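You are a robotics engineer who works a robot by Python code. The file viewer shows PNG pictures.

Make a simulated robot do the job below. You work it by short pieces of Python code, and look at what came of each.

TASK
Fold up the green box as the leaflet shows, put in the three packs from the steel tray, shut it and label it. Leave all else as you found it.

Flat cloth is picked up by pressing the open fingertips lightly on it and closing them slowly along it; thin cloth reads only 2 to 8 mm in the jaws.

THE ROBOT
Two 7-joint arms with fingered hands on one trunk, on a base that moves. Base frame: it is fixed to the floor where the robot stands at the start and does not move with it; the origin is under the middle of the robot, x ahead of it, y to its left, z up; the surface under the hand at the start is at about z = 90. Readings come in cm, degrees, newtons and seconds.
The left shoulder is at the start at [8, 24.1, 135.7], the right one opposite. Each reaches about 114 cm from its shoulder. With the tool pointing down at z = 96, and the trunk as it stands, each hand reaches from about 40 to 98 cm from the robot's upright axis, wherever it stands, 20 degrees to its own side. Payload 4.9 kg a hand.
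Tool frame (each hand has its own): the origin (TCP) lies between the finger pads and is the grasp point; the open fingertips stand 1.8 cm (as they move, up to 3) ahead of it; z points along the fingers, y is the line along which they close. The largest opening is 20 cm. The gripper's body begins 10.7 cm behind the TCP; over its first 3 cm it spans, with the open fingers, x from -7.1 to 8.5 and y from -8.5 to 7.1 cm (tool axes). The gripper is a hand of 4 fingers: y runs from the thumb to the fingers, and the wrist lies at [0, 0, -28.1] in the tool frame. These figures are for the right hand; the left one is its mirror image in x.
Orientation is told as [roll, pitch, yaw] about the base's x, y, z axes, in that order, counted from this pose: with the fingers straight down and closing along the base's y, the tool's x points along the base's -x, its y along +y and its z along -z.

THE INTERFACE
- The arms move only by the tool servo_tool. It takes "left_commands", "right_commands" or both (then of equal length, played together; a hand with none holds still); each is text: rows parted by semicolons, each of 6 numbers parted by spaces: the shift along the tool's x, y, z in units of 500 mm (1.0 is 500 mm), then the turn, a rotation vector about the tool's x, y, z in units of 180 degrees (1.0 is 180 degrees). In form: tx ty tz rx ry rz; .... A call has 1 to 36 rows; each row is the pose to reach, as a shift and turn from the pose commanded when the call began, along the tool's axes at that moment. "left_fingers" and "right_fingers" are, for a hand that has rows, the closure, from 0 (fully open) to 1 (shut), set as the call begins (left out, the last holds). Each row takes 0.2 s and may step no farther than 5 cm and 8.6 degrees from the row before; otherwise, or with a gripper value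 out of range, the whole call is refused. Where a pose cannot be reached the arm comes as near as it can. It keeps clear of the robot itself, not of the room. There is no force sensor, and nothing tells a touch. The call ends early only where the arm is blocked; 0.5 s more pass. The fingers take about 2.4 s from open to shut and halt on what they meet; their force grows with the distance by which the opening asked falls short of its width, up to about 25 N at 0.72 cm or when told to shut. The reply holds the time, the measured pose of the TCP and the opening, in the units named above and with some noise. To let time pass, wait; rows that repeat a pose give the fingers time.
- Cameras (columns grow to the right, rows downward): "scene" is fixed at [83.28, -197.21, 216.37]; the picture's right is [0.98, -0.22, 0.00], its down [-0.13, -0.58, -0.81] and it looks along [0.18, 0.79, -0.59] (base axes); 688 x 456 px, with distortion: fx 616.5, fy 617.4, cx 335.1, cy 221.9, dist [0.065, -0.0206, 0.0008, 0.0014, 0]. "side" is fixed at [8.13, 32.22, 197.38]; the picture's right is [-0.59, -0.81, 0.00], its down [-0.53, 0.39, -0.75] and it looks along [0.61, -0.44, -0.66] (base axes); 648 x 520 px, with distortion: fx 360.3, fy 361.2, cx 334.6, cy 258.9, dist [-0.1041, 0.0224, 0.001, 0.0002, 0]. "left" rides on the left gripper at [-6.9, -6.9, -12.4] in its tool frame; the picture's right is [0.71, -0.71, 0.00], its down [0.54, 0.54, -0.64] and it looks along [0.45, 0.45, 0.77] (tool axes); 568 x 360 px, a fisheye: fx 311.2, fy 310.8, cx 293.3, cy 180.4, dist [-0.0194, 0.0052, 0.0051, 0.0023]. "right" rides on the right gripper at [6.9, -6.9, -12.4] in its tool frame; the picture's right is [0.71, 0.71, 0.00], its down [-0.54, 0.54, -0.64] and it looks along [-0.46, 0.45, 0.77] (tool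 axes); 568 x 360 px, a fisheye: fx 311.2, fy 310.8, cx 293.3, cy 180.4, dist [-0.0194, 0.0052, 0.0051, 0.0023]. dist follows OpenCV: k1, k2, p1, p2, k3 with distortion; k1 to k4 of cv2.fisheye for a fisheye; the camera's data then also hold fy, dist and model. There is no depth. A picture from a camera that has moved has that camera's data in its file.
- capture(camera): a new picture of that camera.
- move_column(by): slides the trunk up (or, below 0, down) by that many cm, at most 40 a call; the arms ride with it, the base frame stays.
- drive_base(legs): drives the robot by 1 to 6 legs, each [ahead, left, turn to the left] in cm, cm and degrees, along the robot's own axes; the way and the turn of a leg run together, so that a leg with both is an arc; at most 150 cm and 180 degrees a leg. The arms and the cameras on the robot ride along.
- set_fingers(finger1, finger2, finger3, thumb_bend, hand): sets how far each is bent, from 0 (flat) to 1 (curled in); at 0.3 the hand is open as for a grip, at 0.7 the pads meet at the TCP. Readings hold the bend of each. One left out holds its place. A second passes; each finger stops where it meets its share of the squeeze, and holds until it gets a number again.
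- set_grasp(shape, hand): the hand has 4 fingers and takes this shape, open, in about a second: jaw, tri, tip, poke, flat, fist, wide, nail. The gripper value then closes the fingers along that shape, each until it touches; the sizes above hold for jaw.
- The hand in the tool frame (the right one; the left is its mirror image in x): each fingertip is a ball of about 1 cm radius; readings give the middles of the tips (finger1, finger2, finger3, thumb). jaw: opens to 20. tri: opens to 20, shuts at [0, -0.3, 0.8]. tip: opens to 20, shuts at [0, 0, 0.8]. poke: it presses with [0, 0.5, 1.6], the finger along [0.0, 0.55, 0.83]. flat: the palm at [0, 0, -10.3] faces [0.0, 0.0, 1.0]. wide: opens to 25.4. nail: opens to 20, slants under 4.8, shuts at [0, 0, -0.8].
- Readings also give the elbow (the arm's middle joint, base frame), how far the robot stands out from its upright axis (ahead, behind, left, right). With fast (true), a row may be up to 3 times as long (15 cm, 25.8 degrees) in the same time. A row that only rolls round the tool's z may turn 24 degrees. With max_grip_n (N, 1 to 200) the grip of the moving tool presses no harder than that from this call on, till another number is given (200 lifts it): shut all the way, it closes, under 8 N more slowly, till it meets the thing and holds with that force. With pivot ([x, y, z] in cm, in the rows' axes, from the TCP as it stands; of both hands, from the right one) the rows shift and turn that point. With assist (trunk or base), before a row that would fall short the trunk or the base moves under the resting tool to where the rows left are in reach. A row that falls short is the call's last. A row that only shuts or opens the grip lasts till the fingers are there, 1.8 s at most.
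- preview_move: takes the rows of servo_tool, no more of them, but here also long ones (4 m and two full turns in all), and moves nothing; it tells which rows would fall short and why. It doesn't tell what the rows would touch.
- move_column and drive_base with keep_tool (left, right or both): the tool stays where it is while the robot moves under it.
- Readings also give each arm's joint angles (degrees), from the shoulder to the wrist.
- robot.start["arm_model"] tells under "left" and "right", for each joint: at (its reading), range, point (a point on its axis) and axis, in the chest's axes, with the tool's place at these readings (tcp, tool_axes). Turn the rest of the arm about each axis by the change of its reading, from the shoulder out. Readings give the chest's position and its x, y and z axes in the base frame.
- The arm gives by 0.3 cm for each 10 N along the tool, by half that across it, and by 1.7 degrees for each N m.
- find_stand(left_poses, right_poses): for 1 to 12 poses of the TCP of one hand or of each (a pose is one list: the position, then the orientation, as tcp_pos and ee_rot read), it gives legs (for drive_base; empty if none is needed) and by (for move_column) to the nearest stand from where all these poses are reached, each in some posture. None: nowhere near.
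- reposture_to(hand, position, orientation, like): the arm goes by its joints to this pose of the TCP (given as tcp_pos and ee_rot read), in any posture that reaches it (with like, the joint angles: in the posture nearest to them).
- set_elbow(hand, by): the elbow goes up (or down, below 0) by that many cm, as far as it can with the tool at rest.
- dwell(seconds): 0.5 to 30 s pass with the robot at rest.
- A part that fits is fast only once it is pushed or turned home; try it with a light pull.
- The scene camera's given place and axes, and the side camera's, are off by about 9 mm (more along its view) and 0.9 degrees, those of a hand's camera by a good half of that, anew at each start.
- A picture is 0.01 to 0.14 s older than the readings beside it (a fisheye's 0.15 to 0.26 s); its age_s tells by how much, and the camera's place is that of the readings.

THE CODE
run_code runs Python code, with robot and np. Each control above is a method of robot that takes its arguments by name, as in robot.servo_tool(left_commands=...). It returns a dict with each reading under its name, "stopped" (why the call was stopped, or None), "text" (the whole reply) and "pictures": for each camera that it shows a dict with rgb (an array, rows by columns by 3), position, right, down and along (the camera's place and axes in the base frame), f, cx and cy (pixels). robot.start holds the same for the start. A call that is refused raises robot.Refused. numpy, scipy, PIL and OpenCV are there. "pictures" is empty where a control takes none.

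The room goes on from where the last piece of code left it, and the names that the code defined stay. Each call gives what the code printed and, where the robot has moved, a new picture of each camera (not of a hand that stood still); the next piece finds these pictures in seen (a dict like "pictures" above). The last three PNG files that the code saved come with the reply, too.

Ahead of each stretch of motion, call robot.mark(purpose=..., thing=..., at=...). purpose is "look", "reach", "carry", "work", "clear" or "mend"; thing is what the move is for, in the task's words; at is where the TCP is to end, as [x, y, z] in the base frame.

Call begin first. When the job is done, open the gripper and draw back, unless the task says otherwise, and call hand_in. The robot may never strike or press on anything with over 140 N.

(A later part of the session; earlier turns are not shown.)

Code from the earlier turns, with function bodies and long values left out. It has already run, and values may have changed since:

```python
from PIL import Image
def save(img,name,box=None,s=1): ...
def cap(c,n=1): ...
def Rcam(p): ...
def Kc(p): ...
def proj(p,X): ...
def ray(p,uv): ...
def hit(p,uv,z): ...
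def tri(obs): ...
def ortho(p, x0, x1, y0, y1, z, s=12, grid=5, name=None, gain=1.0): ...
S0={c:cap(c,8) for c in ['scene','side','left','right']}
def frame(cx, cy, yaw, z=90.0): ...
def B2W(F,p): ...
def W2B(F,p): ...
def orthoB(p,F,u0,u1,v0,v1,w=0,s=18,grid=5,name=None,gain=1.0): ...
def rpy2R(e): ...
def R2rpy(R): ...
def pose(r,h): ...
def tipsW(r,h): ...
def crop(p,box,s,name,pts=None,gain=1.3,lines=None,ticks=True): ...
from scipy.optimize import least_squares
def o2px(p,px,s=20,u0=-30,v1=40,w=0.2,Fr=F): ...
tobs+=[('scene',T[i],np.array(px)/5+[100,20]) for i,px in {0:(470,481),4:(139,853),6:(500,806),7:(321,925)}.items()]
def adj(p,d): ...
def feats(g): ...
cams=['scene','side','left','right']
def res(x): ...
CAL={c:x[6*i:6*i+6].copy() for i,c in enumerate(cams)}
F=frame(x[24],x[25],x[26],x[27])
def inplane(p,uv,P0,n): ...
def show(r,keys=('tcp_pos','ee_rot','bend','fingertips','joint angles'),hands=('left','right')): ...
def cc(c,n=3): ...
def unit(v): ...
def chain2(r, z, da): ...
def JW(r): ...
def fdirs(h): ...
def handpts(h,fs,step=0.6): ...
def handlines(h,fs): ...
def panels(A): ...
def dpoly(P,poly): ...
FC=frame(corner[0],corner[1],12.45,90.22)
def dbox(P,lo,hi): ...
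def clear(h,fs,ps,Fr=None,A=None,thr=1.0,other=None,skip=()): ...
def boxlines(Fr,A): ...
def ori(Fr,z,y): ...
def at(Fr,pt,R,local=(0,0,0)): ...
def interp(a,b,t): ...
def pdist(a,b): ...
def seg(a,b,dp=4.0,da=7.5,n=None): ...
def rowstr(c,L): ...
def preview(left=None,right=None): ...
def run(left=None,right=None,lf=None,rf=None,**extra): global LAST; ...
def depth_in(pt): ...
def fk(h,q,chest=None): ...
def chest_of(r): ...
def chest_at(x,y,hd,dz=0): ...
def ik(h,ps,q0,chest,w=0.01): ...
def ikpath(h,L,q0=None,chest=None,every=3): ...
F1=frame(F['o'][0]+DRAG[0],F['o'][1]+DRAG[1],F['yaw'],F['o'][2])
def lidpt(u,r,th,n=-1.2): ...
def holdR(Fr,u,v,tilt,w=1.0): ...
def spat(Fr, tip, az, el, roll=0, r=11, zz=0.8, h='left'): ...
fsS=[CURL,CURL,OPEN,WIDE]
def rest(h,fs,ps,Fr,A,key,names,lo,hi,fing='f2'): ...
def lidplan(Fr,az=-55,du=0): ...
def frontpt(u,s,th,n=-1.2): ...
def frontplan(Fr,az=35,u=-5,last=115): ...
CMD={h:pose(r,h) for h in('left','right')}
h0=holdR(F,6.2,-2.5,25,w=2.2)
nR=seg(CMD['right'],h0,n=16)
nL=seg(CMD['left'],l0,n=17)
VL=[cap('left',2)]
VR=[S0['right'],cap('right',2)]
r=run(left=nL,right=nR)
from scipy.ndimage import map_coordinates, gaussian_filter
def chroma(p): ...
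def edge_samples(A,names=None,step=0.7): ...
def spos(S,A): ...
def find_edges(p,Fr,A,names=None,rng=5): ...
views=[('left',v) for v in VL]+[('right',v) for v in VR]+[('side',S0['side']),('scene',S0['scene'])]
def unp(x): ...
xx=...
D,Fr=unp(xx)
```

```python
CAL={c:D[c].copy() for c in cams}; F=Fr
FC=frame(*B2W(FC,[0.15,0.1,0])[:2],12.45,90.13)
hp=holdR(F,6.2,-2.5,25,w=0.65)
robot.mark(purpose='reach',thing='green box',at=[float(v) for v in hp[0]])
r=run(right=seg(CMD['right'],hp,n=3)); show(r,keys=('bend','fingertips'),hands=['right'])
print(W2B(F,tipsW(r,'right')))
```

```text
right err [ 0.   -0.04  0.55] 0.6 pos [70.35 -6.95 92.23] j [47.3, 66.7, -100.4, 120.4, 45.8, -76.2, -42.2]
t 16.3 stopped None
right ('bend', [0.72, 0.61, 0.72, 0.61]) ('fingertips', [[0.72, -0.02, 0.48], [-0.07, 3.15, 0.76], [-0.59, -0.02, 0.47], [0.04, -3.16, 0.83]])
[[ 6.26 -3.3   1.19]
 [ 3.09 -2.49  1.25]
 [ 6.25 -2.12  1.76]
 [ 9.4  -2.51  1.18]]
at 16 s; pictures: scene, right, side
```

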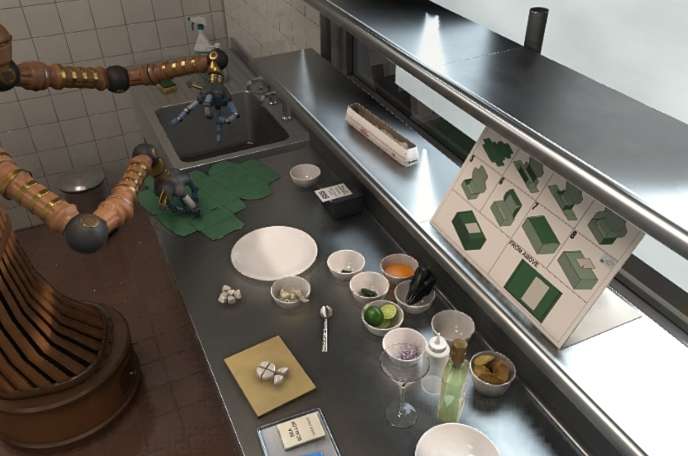

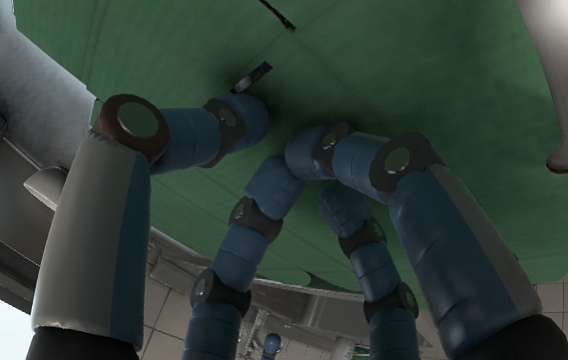

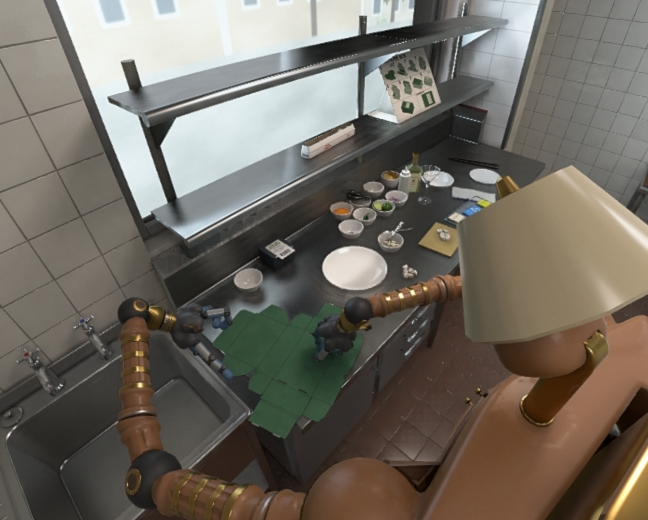

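```python
DRAG=-5.0*FC['R'][:,1]
F1=frame(F['o'][0]+DRAG[0],F['o'][1]+DRAG[1],F['yaw'],F['o'][2])
hR=holdR(F1,6.2,-2.5,25,w=0.75)
robot.mark(purpose='work',thing='green box',at=[float(v) for v in hR[0]])
r=run(right=seg(CMD['right'],hR,n=5)); show(r,keys=('bend','fingertips'),hands=['right'])
def fitbox(Fr,A,views,free=(),names=None,rngs=(8,4,3),pose_free=True,verbose=True):
    x=np.r_[Fr['o'][:2],Fr['yaw'],[A.get(k,0) for k in free]]; x00=x.copy()
    def un(x): return (frame(x[0],x[1],x[2],Fr['o'][2]) if pose_free else Fr),{**A,**dict(zip(free,x[3:]))}
    for rng in rngs:
        F_,A_=un(x); E=[find_edges(v,F_,A_,names,rng) for v in views]
        def f(x):
            F_,A_=un(x); r=[((proj(v,B2W(F_,spos(e[0],A_)))-e[1])*e[2]).sum(1) for v,e in zip(views,E) if len(e[0])]
            return np.concatenate(r+[(x-x00)*0.05])
        s=least_squares(f,x,loss='cauchy'); x=s.x
    if verbose: print('fit',[len(e[0]) for e in E],'med %.2f'%np.median(np.abs(s.fun)),x[:3],dict(zip(free,np.round(x[3:],1))))
    return un(x)
V={c:cc(c,2) for c in cams}
FB,_=fitbox(F1,{},[V['left'],V['side'],V['scene'],V['right']]); print(F1['o'],F1['yaw'])
FBl,_=fitbox(F1,{},[V['left']])
crop(V['left'],(0,0,568,360),2.2,'a.png',None,1.5,boxlines(FB,{})+[B2W(FC,[[0,0,0],[0,60,0]]),B2W(FC,[[-30,15.6,0],[-5.6,15.6,0],[-5.6,60,0]])])
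```

```text
right err [0.18 0.03 0.58] 0.9 pos [65.64 -7.96 92.36] j [51.3, 66.1, -104.0, 127.7, 42.5, -78.1, -38.7]
t 17.7 stopped None
right ('bend', [0.72, 0.6, 0.72, 0.6]) ('fingertips', [[0.72, -0.02, 0.48], [0.15, 3.51, 0.73], [-0.59, -0.02, 0.47], [0.01, -3.5, 0.82]])
fit [20, 64, 103, 37] med 0.56 [67.51 -1.32 28.19] {}
[65.07 -1.18 90.3 ] 27.945788964270132
fit [13] med 0.60 [65.51 -2.68 29.88] {}
at 18 s; pictures: scene, right, side, a.png
```

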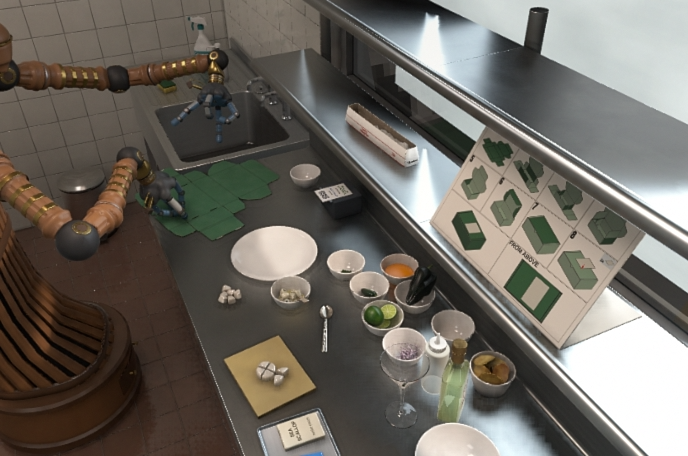

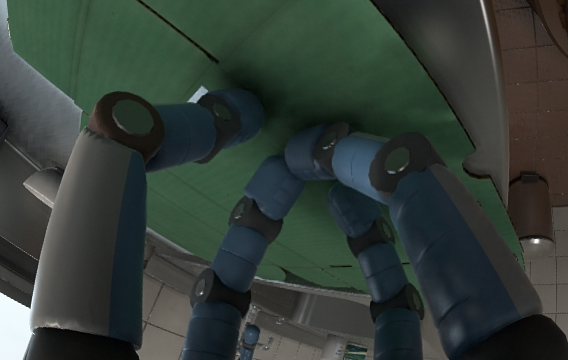

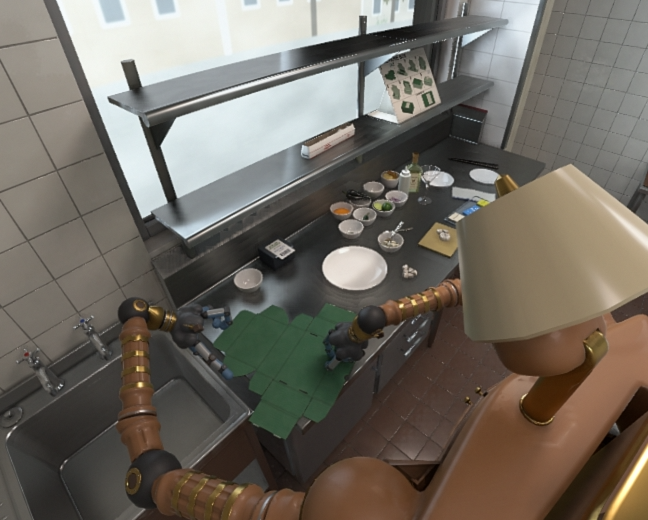

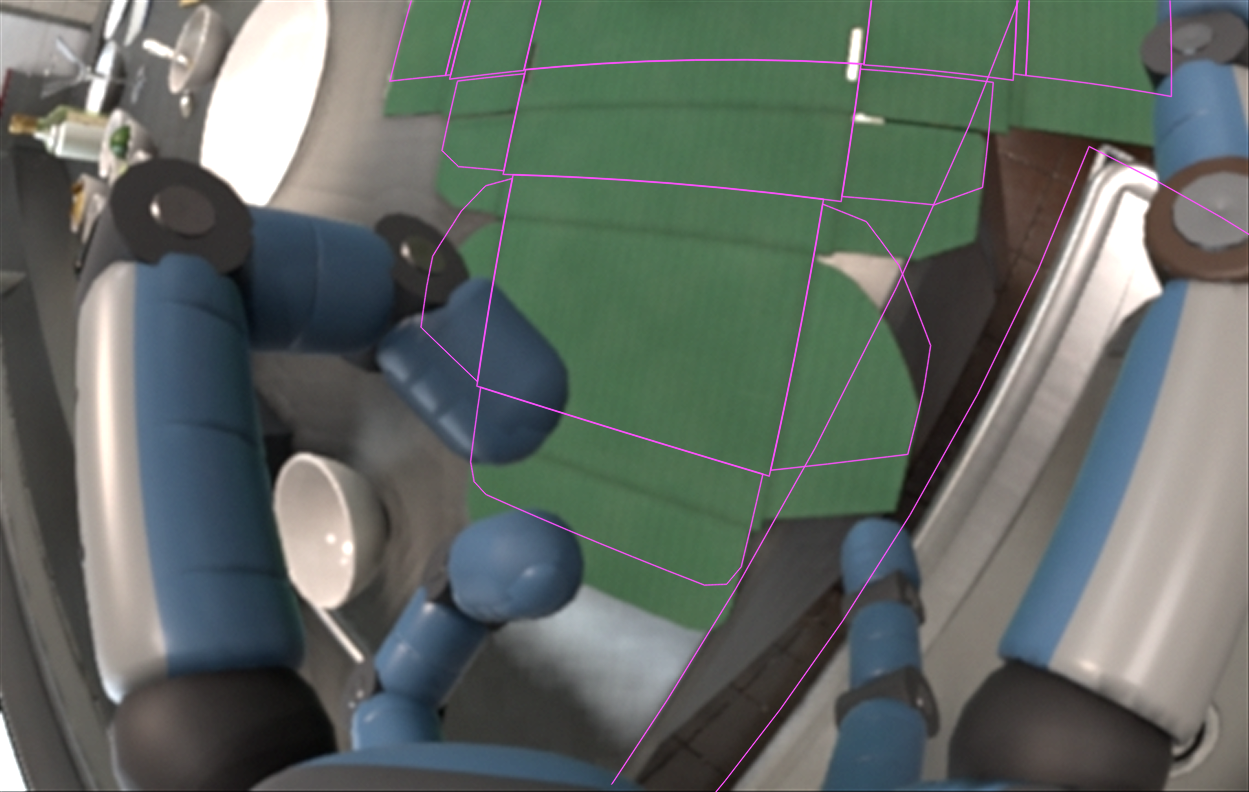

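```python
FB,_=fitbox(F,{},[V['left'],V['side'],V['scene'],V['right']]); print(F['o'],F['yaw'])
robot.mark(purpose='mend',thing='green box',at=[float(v) for v in holdR(FB,6.0,-2.5,25,w=0.75)[0]])
r=run(right=seg(CMD['right'],(CMD['right'][0]+[0,0,1.6],CMD['right'][1]),n=2))
r=robot.drive_base(legs=[[4.8,1.0,0]]); LAST=r; show(r); print(r['robot x, y, heading'])
CMD={h:pose(r,h) for h in('left','right')}
hR=holdR(FB,6.0,-2.5,25,w=0.75)
r=run(right=seg(CMD['right'],holdR(FB,6.0,-2.5,25,w=1.5),n=1)+seg(holdR(FB,6.0,-2.5,25,w=1.5),hR,n=2)); print(W2B(FB,tipsW(r,'right')))
V={c:cc(c,2) for c in cams}
FB,_=fitbox(FB,{},[V['left'],V['side'],V['scene'],V['right']]); fitbox(FB,{},[V['left']])
crop(V['left'],(0,0,568,360),2.2,'a.png',None,1.5,boxlines(FB,{})+[B2W(FC,[[0,0,0],[0,60,0]]),B2W(FC,[[-30,15.6,0],[-5.6,15.6,0],[-5.6,60,0]])])
ent,up=lidplan(FB)
for p in ent+up[:2]: print(clear('left',fsS,p,FB,{},thr=2))
print(preview(left=seg(CMD['left'],ent[0])+ent[1:]+up))
```

```text
fit [118, 217, 230, 87] med 0.29 [69.73 -0.08 27.98] {}
[69.95 -0.1  90.3 ] 27.945788964270132
right err [-0.03 -0.04  0.15] 0.4 pos [65.43 -8.03 93.53] j [51.2, 66.9, -102.6, 128.4, 44.6, -79.2, -38.6]
t 20.7 stopped None
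left ('tcp_pos', [86.59, 21.71, 108.15]) ('ee_rot', [-0.2, -48.1, -106.8]) ('bend', [0.75, 0.75, 0.3, 0.11]) ('fingertips', [[-3.35, -0.01, -3.77], [-0.02, 3.38, -3.88], [11.02, 0.01, 0.76], [0.02, -14.68, -1.53]]) ('joint angles', [42.3, 66.6, -64.0, 69.3, 106.8, -98.5, 10.6])
right ('tcp_pos', [70.33, -7.0, 93.44]) ('ee_rot', [-0.2, -24.9, 28.3]) ('bend', [0.72, 0.61, 0.72, 0.61]) ('fingertips', [[0.72, -0.02, 0.48], [-0.08, 3.24, 0.76], [-0.59, -0.02, 0.47], [0.02, -3.25, 0.77]]) ('joint angles', [51.2, 66.9, -102.6, 128.5, 44.5, -79.3, -38.5])
[10.86, 1.14, 0.3]
right err [-0.22  0.07  0.4 ] 0.6 pos [69.82 -6.64 92.18] j [51.1, 65.9, -104.2, 128.0, 42.5, -78.6, -38.3]
[[ 5.86 -3.45  1.14]
 [ 2.6  -2.65  1.35]
 [ 5.85 -2.27  1.71]
 [ 9.01 -2.77  1.3 ]]
fit [123, 236, 225, 82] med 0.35 [69.31 -0.09 27.62] {}
fit [120] med 0.50 [69.53 -0.08 28.34] {}
{}
{'counter': (1.44, 'f2d'), 'sink': (1.4, 'f2d'), 'dL': (0.94, 'f2d')}
{'counter': (0.79, 'f2d'), 'sink': (0.65, 'f2m'), 'dL': (0.93, 'f2d')}
{'counter': (0.66, 'f2d'), 'sink': (0.67, 'f2m'), 'dL': (-0.0, 'f2d')}
{'counter': (0.64, 'f2d'), 'sink': (1.18, 'f2m'), 'dL': (-1.07, 'f2d')}
{'counter': (1.13, 'f2d'), 'dL': (0.5, 'f2d')}
every row is in reach
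left fingertips at the last pose, as now bent (base frame): [[69.7, 12.8, 116.7], [73.0, 12.2, 113.4], [68.7, 9.6, 102.0], [55.1, 15.3, 113.1]]
at 22 s; pictures: scene, right, left, side, a.png
```

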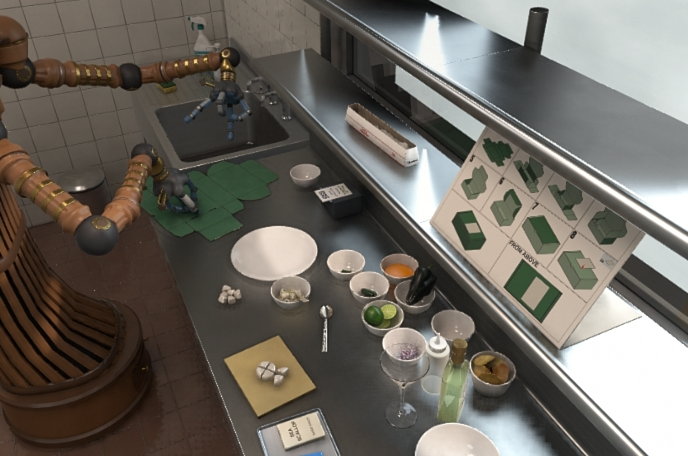

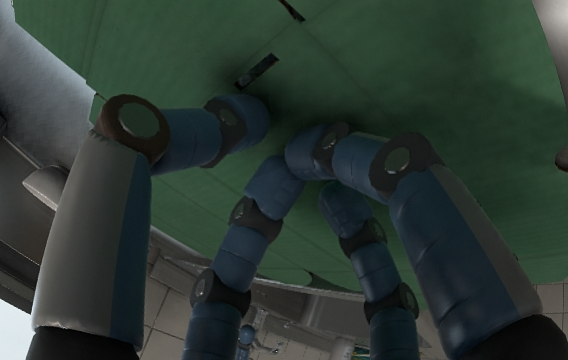

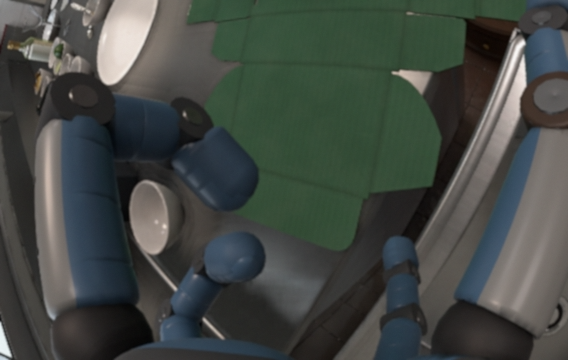

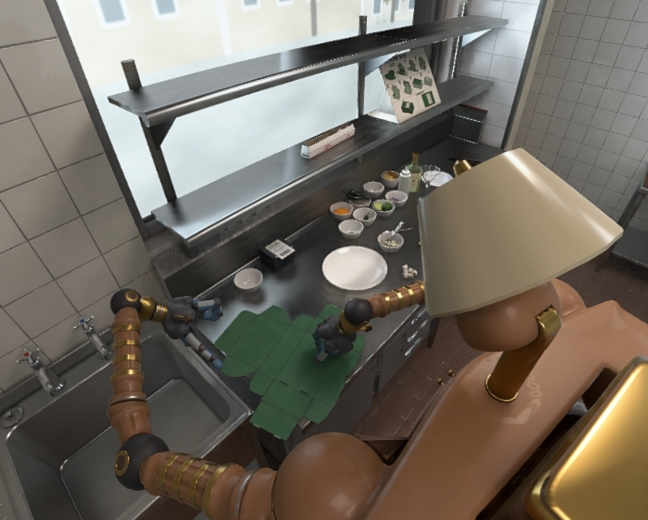

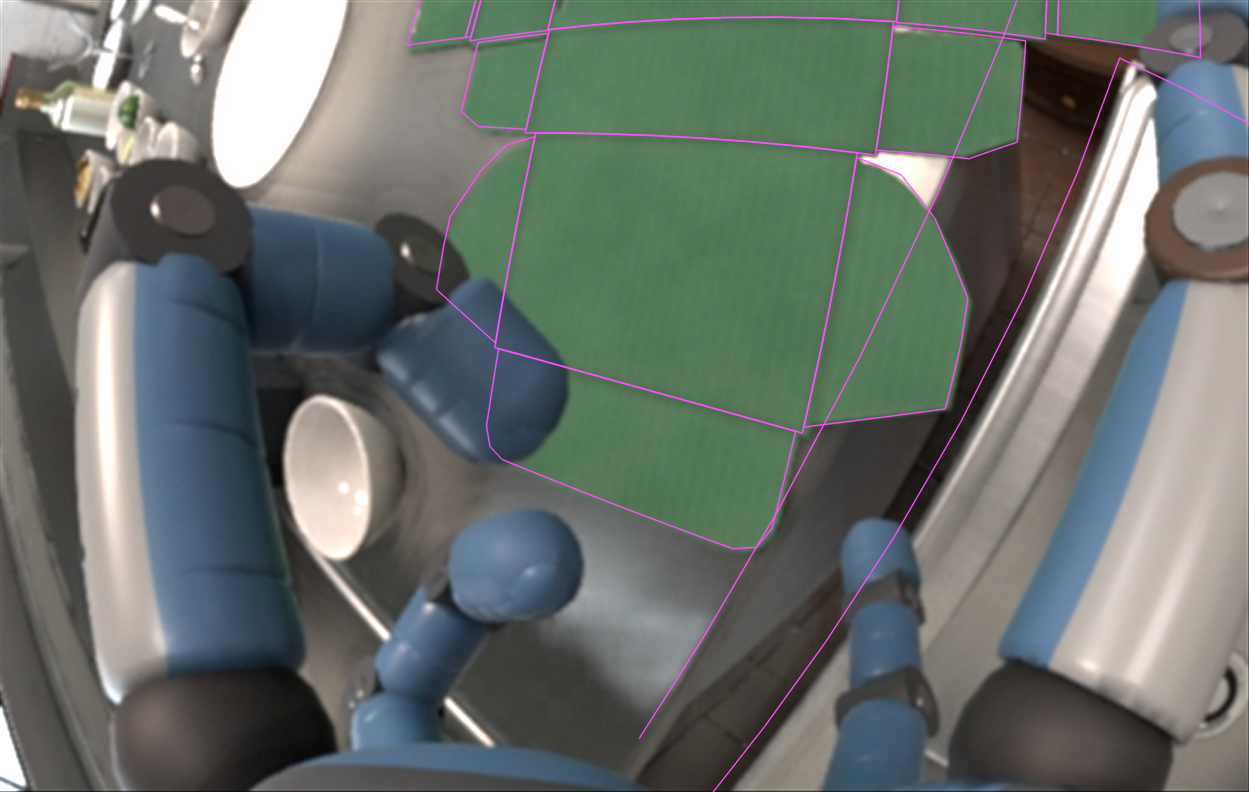

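```python
def chainp(keys,start,dp=2.0,da=6):
    out=[];a=start
    for k in keys: out+=seg(a,k,dp,da); a=k
    return out
ent,up=lidplan(FB,du=-0.1)
robot.mark(purpose='reach',thing='green box: back wall and lid',at=[float(v) for v in ent[-1][0]])
r=run(left=seg(CMD['left'],ent[0],2.5,6)+chainp(ent[1:],ent[0],1.6))
print(W2B(FB,tipsW(r,'left'))[2])
if not r['stopped'] and pdist(pose(r,'left'),CMD['left'])[0]<0.35:
    robot.mark(purpose='work',thing='green box: back wall and lid',at=[float(v) for v in up[3][0]])
    r=run(left=chainp(up[:4],CMD['left'],2.0,5)); print(W2B(FB,tipsW(r,'left'))[2])
V={c:cc(c,2) for c in cams}
def look(Fr,A,cs=('side','scene'),lines=True,V_=None,name='a.png'):
    V_=V_ or V; ims=[]
    for c in cs:
        uv=proj(V_[c],B2W(Fr,[0,4,6])); w=80 if c=='side' else 85
        ims.append(crop(V_[c],(uv[0]-w,uv[1]-w,uv[0]+w,uv[1]+w),(800.5/(2*w)),None,None,1.7,boxlines(Fr,A) if lines else None)[:800,:800])
    Image.fromarray(np.hstack(ims)).save(name)
look(FB,{'B':30})
```

```text
left err [ 0.   -0.19  0.11] 0.3 pos [83.18 18.44 97.58] j [37.6, 59.4, -65.6, 60.1, 106.2, -101.9, -5.1]
[-13.36  25.64  -2.16]
left err [ 0.01 -0.11 -0.  ] 0.3 pos [ 83.63  19.42 108.96] j [33.6, 61.0, -56.8, 48.2, 125.7, -112.1, -2.8]
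[-11.71  22.99   7.4 ]
at 27 s; pictures: scene, left, side, a.png
```

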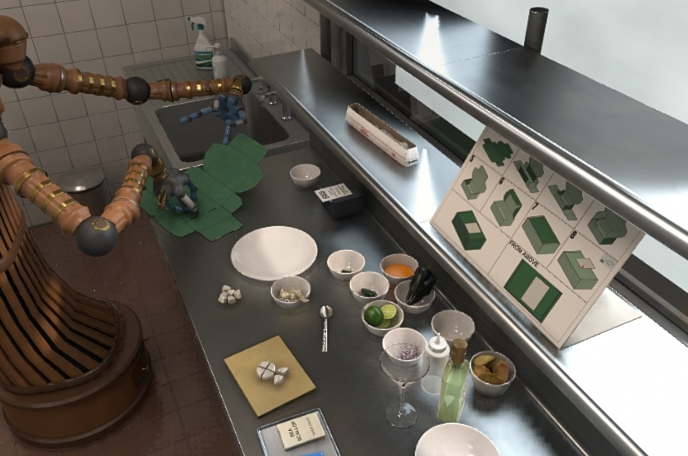

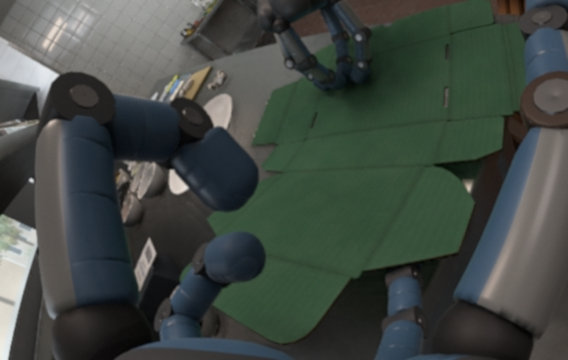

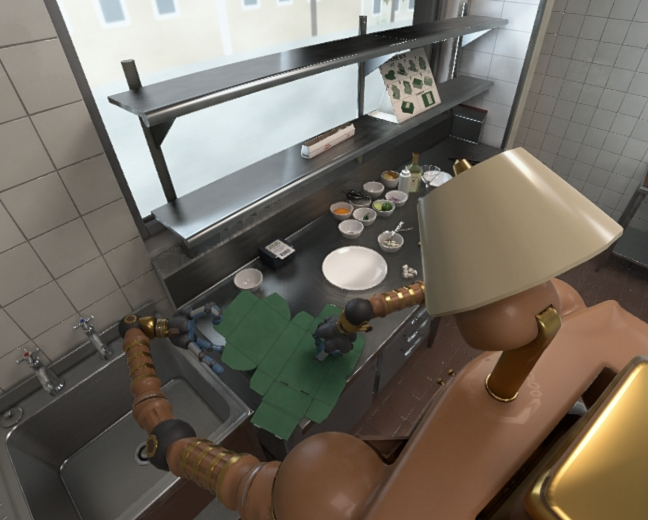

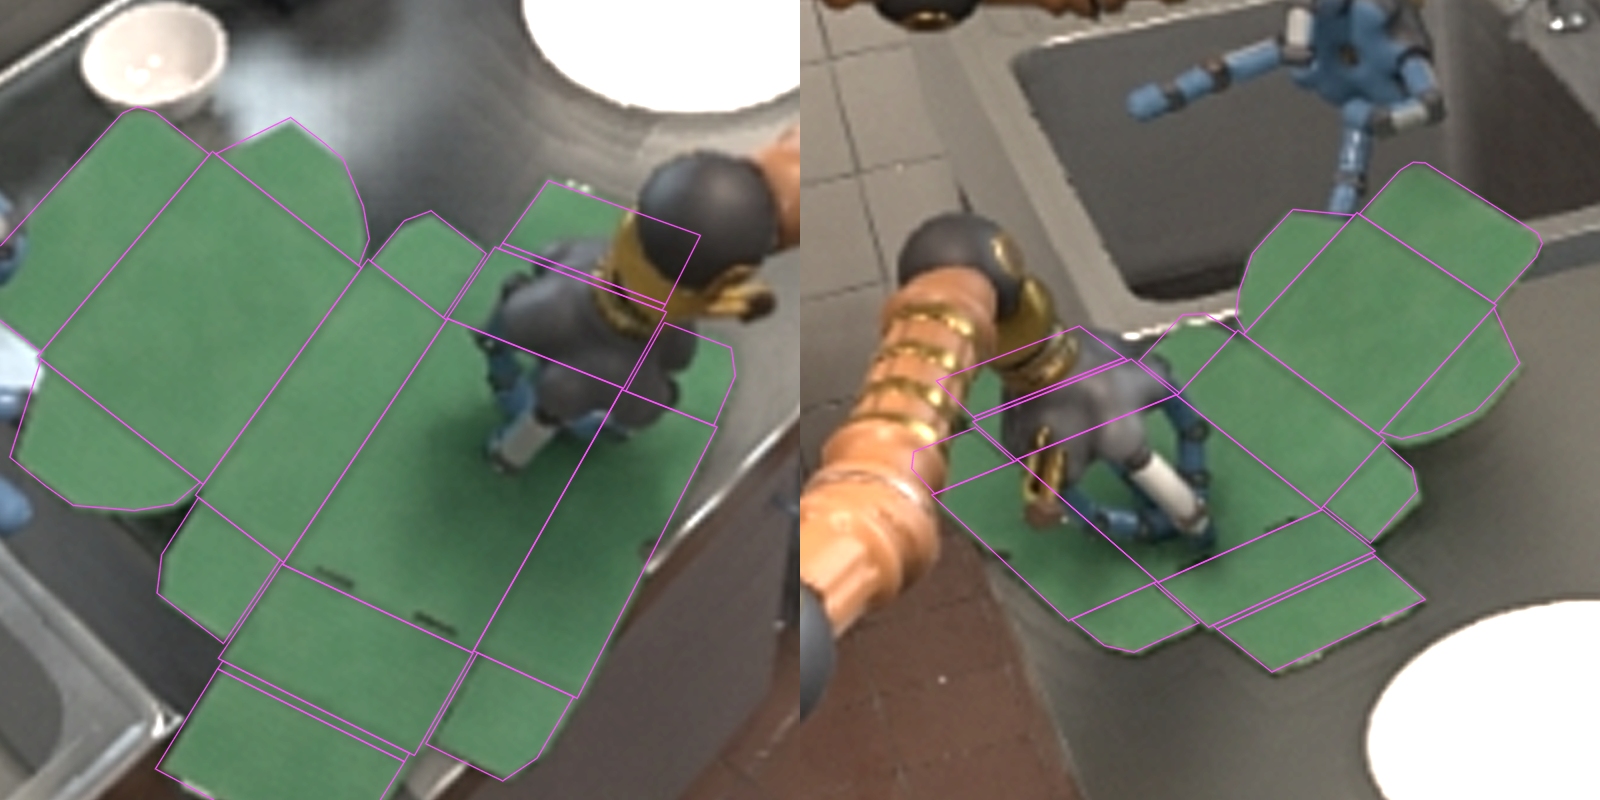

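```python
FB,AN=fitbox(FB,{'B':30},[V['side'],V['scene'],V['left']],free=('B','lid','dL','dR','tk','eBL','eBR'))
ent,up=lidplan(FB,du=-0.1)
robot.mark(purpose='work',thing='green box: back wall and lid',at=[float(v) for v in up[-1][0]])
L=chainp(up[4:],CMD['left'],3.5,6); print(len(L))
r=run(left=L); print(W2B(FB,tipsW(r,'left'))[2],W2B(FB,tipsW(r,'right')))
V={c:cc(c,2) for c in cams}
_,AN=fitbox(FB,{'B':110},[V['side'],V['scene']],free=('B','lid','dL','dR','tk'),pose_free=False)
look(FB,AN)
```

```text
fit [235, 227, 155] med 0.33 [69.2  -0.33 28.19] {'B': np.float64(25.2), 'lid': np.float64(6.0), 'dL': np.float64(3.4), 'dR': np.float64(-1.1), 'tk': np.float64(-3.0), 'eBL': np.float64(2.0), 'eBR': np.float64(1.9)}
8
left err [-0.2  -0.    0.13] 0.2 pos [ 68.34   9.39 113.15] j [54.1, 37.2, -61.5, 100.0, 120.4, -90.4, 24.7]
[-9.02  4.   12.04] [[ 5.75 -2.76  1.23]
 [ 2.73 -2.02  1.22]
 [ 5.75 -1.58  1.79]
 [ 8.65 -2.08  1.33]]
fit [277, 274] med 0.36 [69.2  -0.33 28.19] {'B': np.float64(112.9), 'lid': np.float64(0.4), 'dL': np.float64(-1.7), 'dR': np.float64(-3.8), 'tk': np.float64(-2.3)}
at 29 s; pictures: scene, left, side, a.png
```

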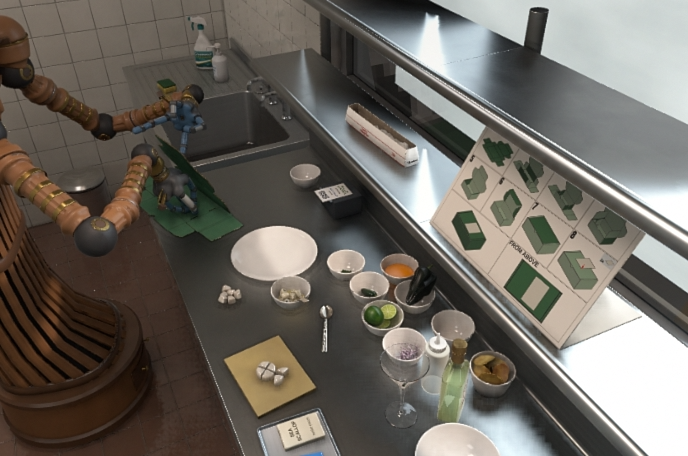

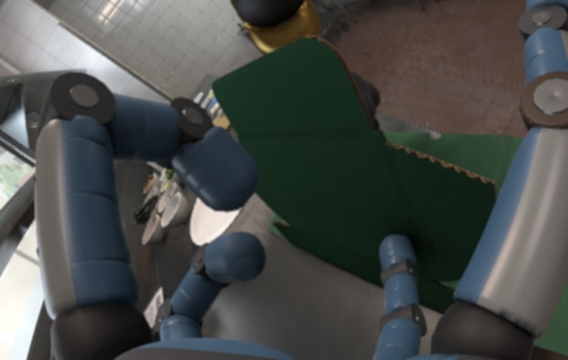

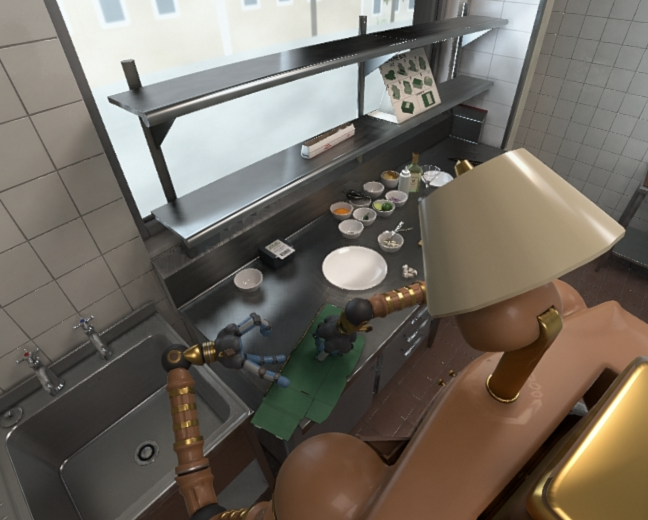

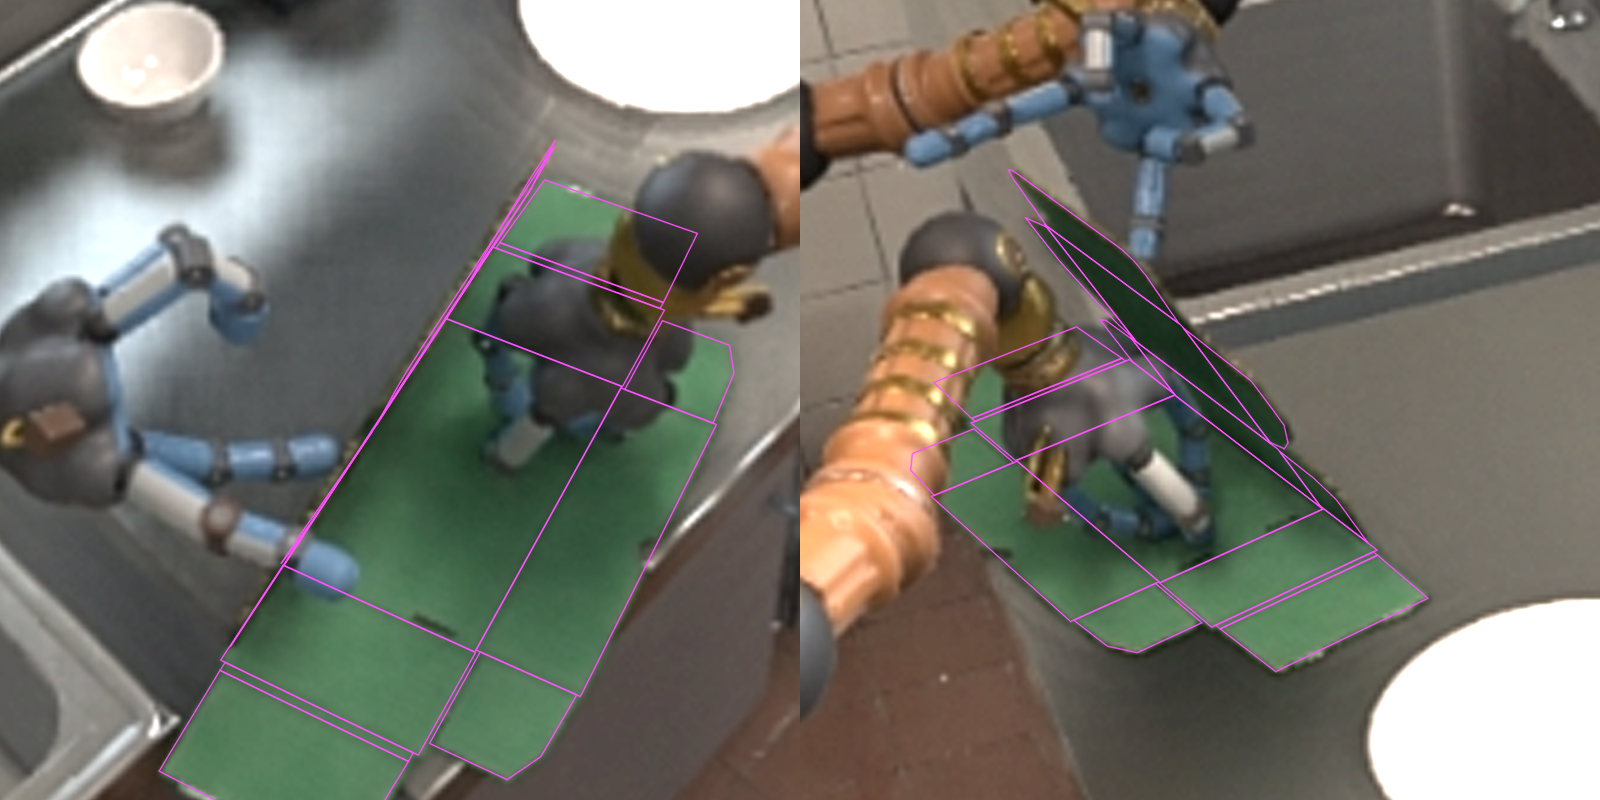

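```python
p1=spat(FB,lidpt(-10.5,12,96),-42,5); p2=spat(FB,lidpt(-12,12,82),-38,5)
robot.mark(purpose='clear',thing='green box: back wall and lid',at=[float(v) for v in p2[0]])
r=run(left=chainp([p1,p2],CMD['left'],2.5,6))
V={c:cc(c,2) for c in cams}
look(FB,{'B':90},name='a.png')
```

```text
left err [-0.06 -0.07 -0.04] 0.1 pos [ 72.23  14.72 113.01] j [56.9, 38.4, -59.1, 96.4, 120.3, -90.0, 23.6]
at 30 s; pictures: scene, left, side, a.png
```

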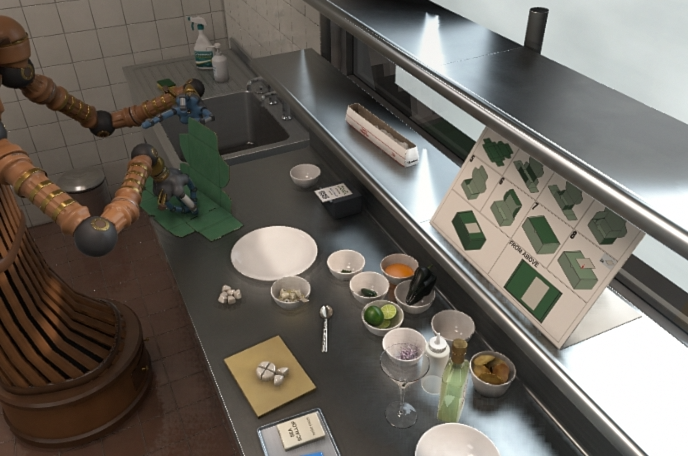

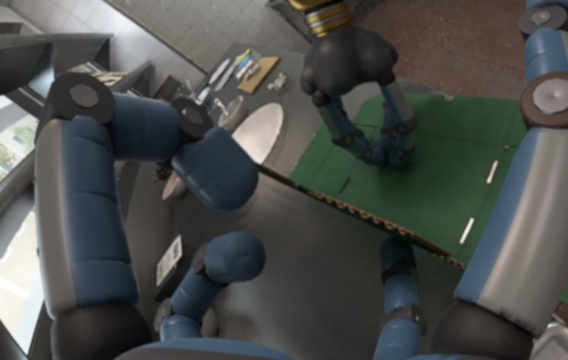

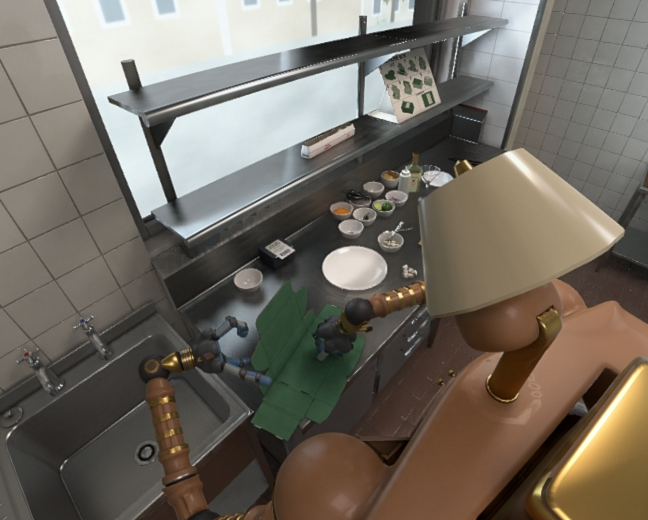

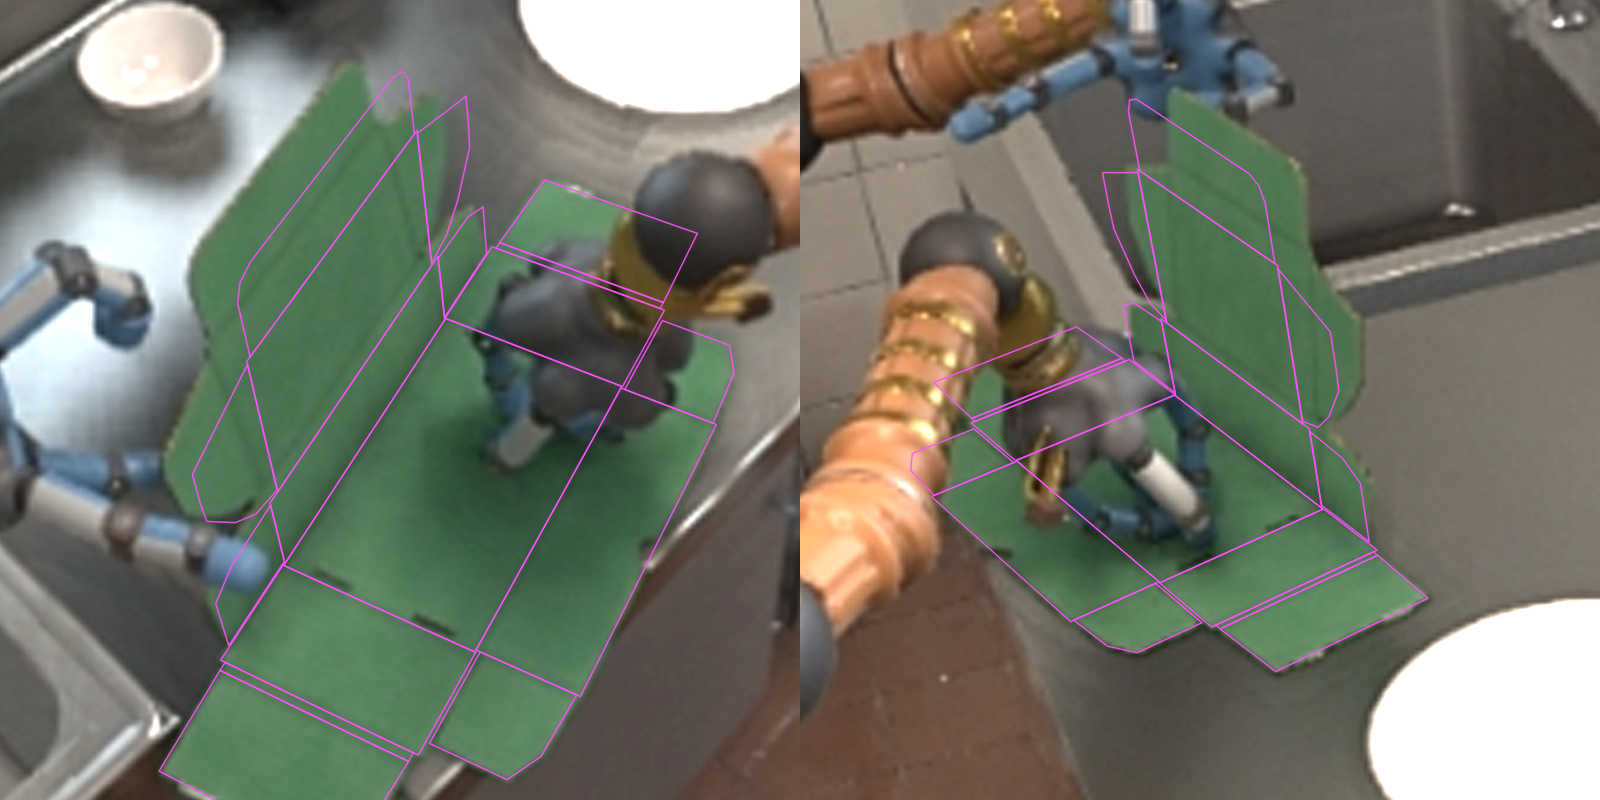

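```python
_,AN=fitbox(FB,{'B':81},[V['side'],V['scene']],free=('B','lid','dL','dR','tk'),pose_free=False)
print(W2B(FB,tipsW(LAST,'left'))[2],clear('left',fsS,pose(LAST,'left'),FB,AN,thr=2))
crop(V['left'],(330,180,490,320),6,'a.png',None,2.5)
```

```text
fit [217, 226] med 0.26 [69.2  -0.33 28.19] {'B': np.float64(82.1), 'lid': np.float64(0.5), 'dL': np.float64(3.3), 'dR': np.float64(-0.5), 'tk': np.float64(2.2)}
[-11.77   9.92  11.84] {'lid': (1.1, 'f2d'), 'dL': (0.2, 'f2d')}
at 30 s; pictures: a.png
```

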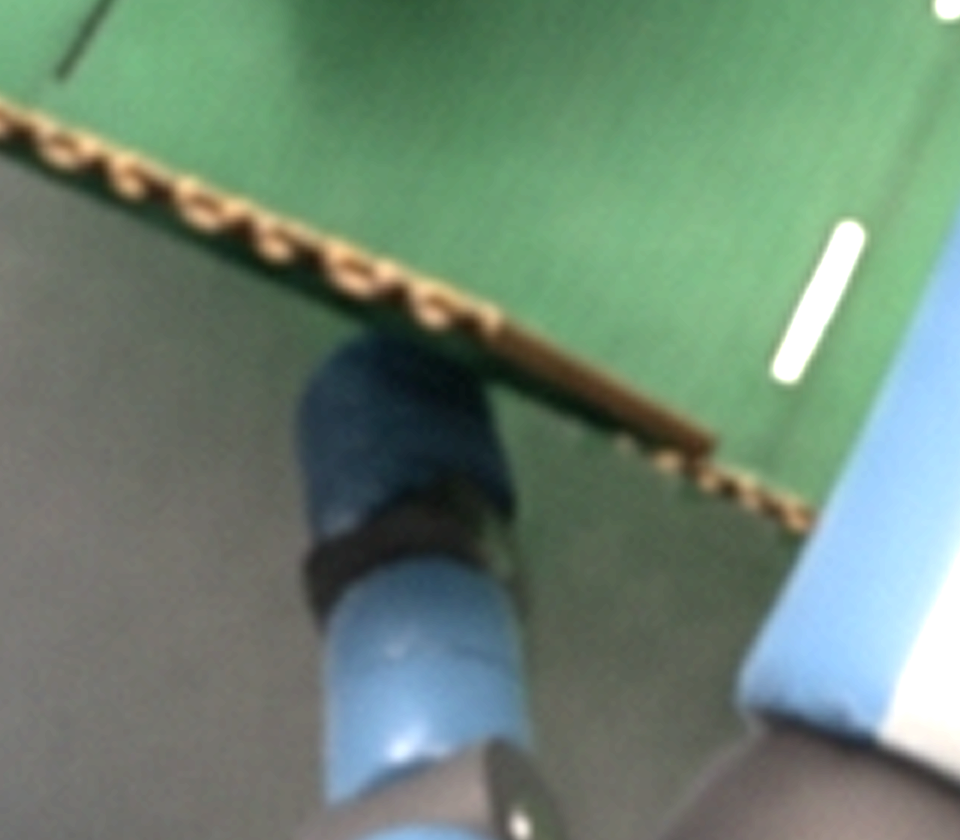

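```python
p1=spat(FB,lidpt(-11.5,12,70),-42,6); p2=spat(FB,lidpt(-11.5,12,58),-45,6)
robot.mark(purpose='clear',thing='green box: back wall and lid',at=[float(v) for v in p2[0]])
r=run(left=chainp([p1,p2],CMD['left'],2.0,6))
V={c:cc(c,2) for c in cams}
for b0 in(58,64,70,76): _,AN=fitbox(FB,{'B':b0},[V['side'],V['scene']],free=('B','lid'),pose_free=False,names=['lid','tk','dL','dR'])
look(FB,{'B':58},name='a.png')
```

```text
left err [-0.12 -0.11 -0.17] 0.2 pos [ 76.31  16.19 110.7 ] j [48.7, 46.1, -57.9, 80.3, 124.7, -97.1, 14.5]
fit [87, 81] med 0.28 [69.2  -0.33 28.19] {'B': np.float64(61.3), 'lid': np.float64(0.4)}
fit [87, 81] med 0.29 [69.2  -0.33 28.19] {'B': np.float64(61.3), 'lid': np.float64(0.4)}
fit [87, 82] med 0.28 [69.2  -0.33 28.19] {'B': np.float64(61.4), 'lid': np.float64(0.3)}
fit [87, 82] med 0.28 [69.2  -0.33 28.19] {'B': np.float64(61.4), 'lid': np.float64(0.3)}
at 32 s; pictures: scene, left, side, a.png
```

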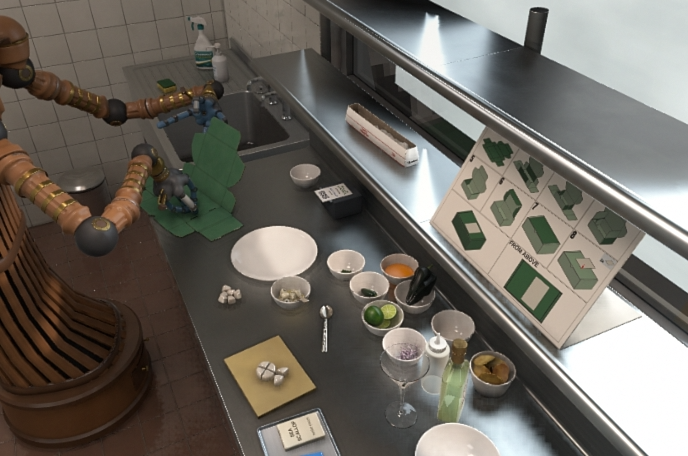

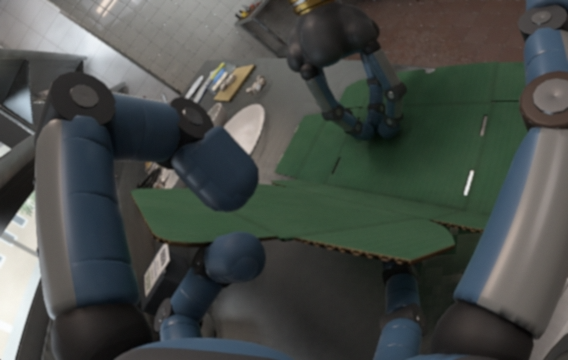

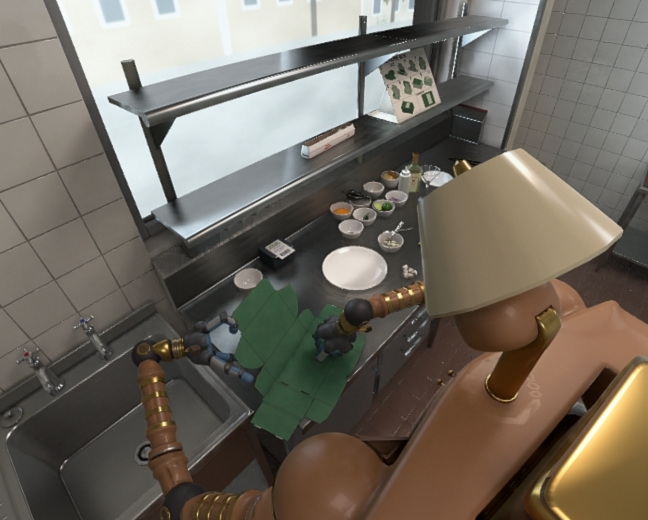

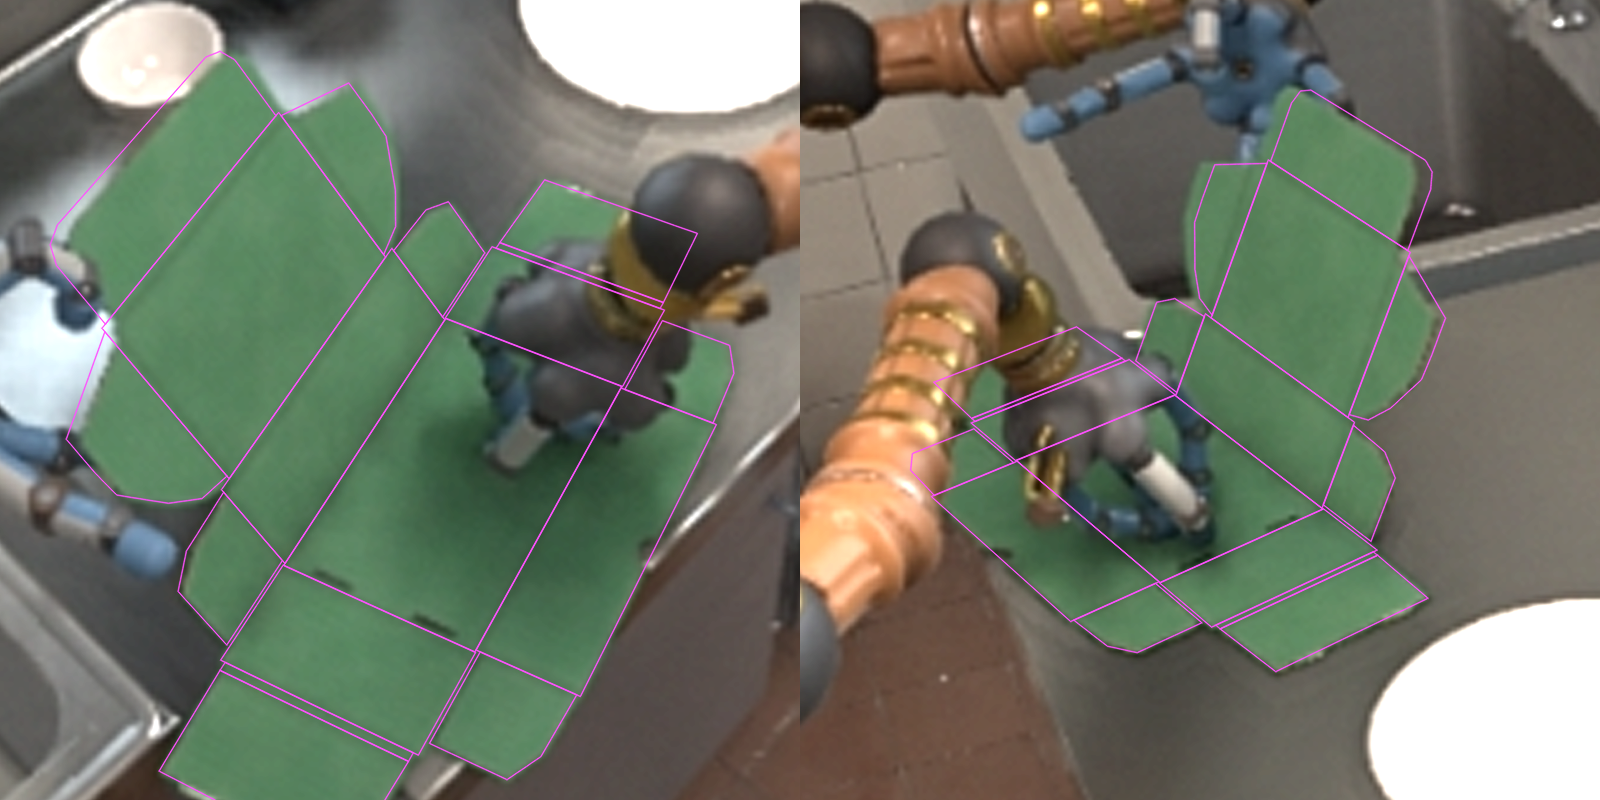

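```python
_,AN=fitbox(FB,{'B':61},[V['side'],V['scene'],V['left']],free=('B','lid','dL','dR','tk'),pose_free=False)
print(W2B(FB,tipsW(LAST,'left'))[2],clear('left',fsS,pose(LAST,'left'),FB,AN,thr=2))
print(rest('left',fsS,pose(LAST,'left'),FB,{},'B',['dL','lid','tk','B','eBL'],0,90))
crop(V['left'],(130,140,490,320),3.5,'a.png',None,2.2,boxlines(FB,AN))
crop(V['right'],(0,0,568,360),2,'b.png',None,2.2)
```

```text
fit [234, 224, 132] med 0.31 [69.2  -0.33 28.19] {'B': np.float64(62.0), 'lid': np.float64(-1.4), 'dL': np.float64(2.5), 'dR': np.float64(-0.8), 'tk': np.float64(2.9)}
[-11.5   14.25   9.5 ] {'lid': (1.21, 'f2d'), 'dL': (0.81, 'f2d'), 'tk': (0.23, 'f1d')}
(np.float64(59.0), 'dL', 'f2d', array([-11.5,  14.3,   9.4]))
at 32 s; pictures: a.png, b.png
```

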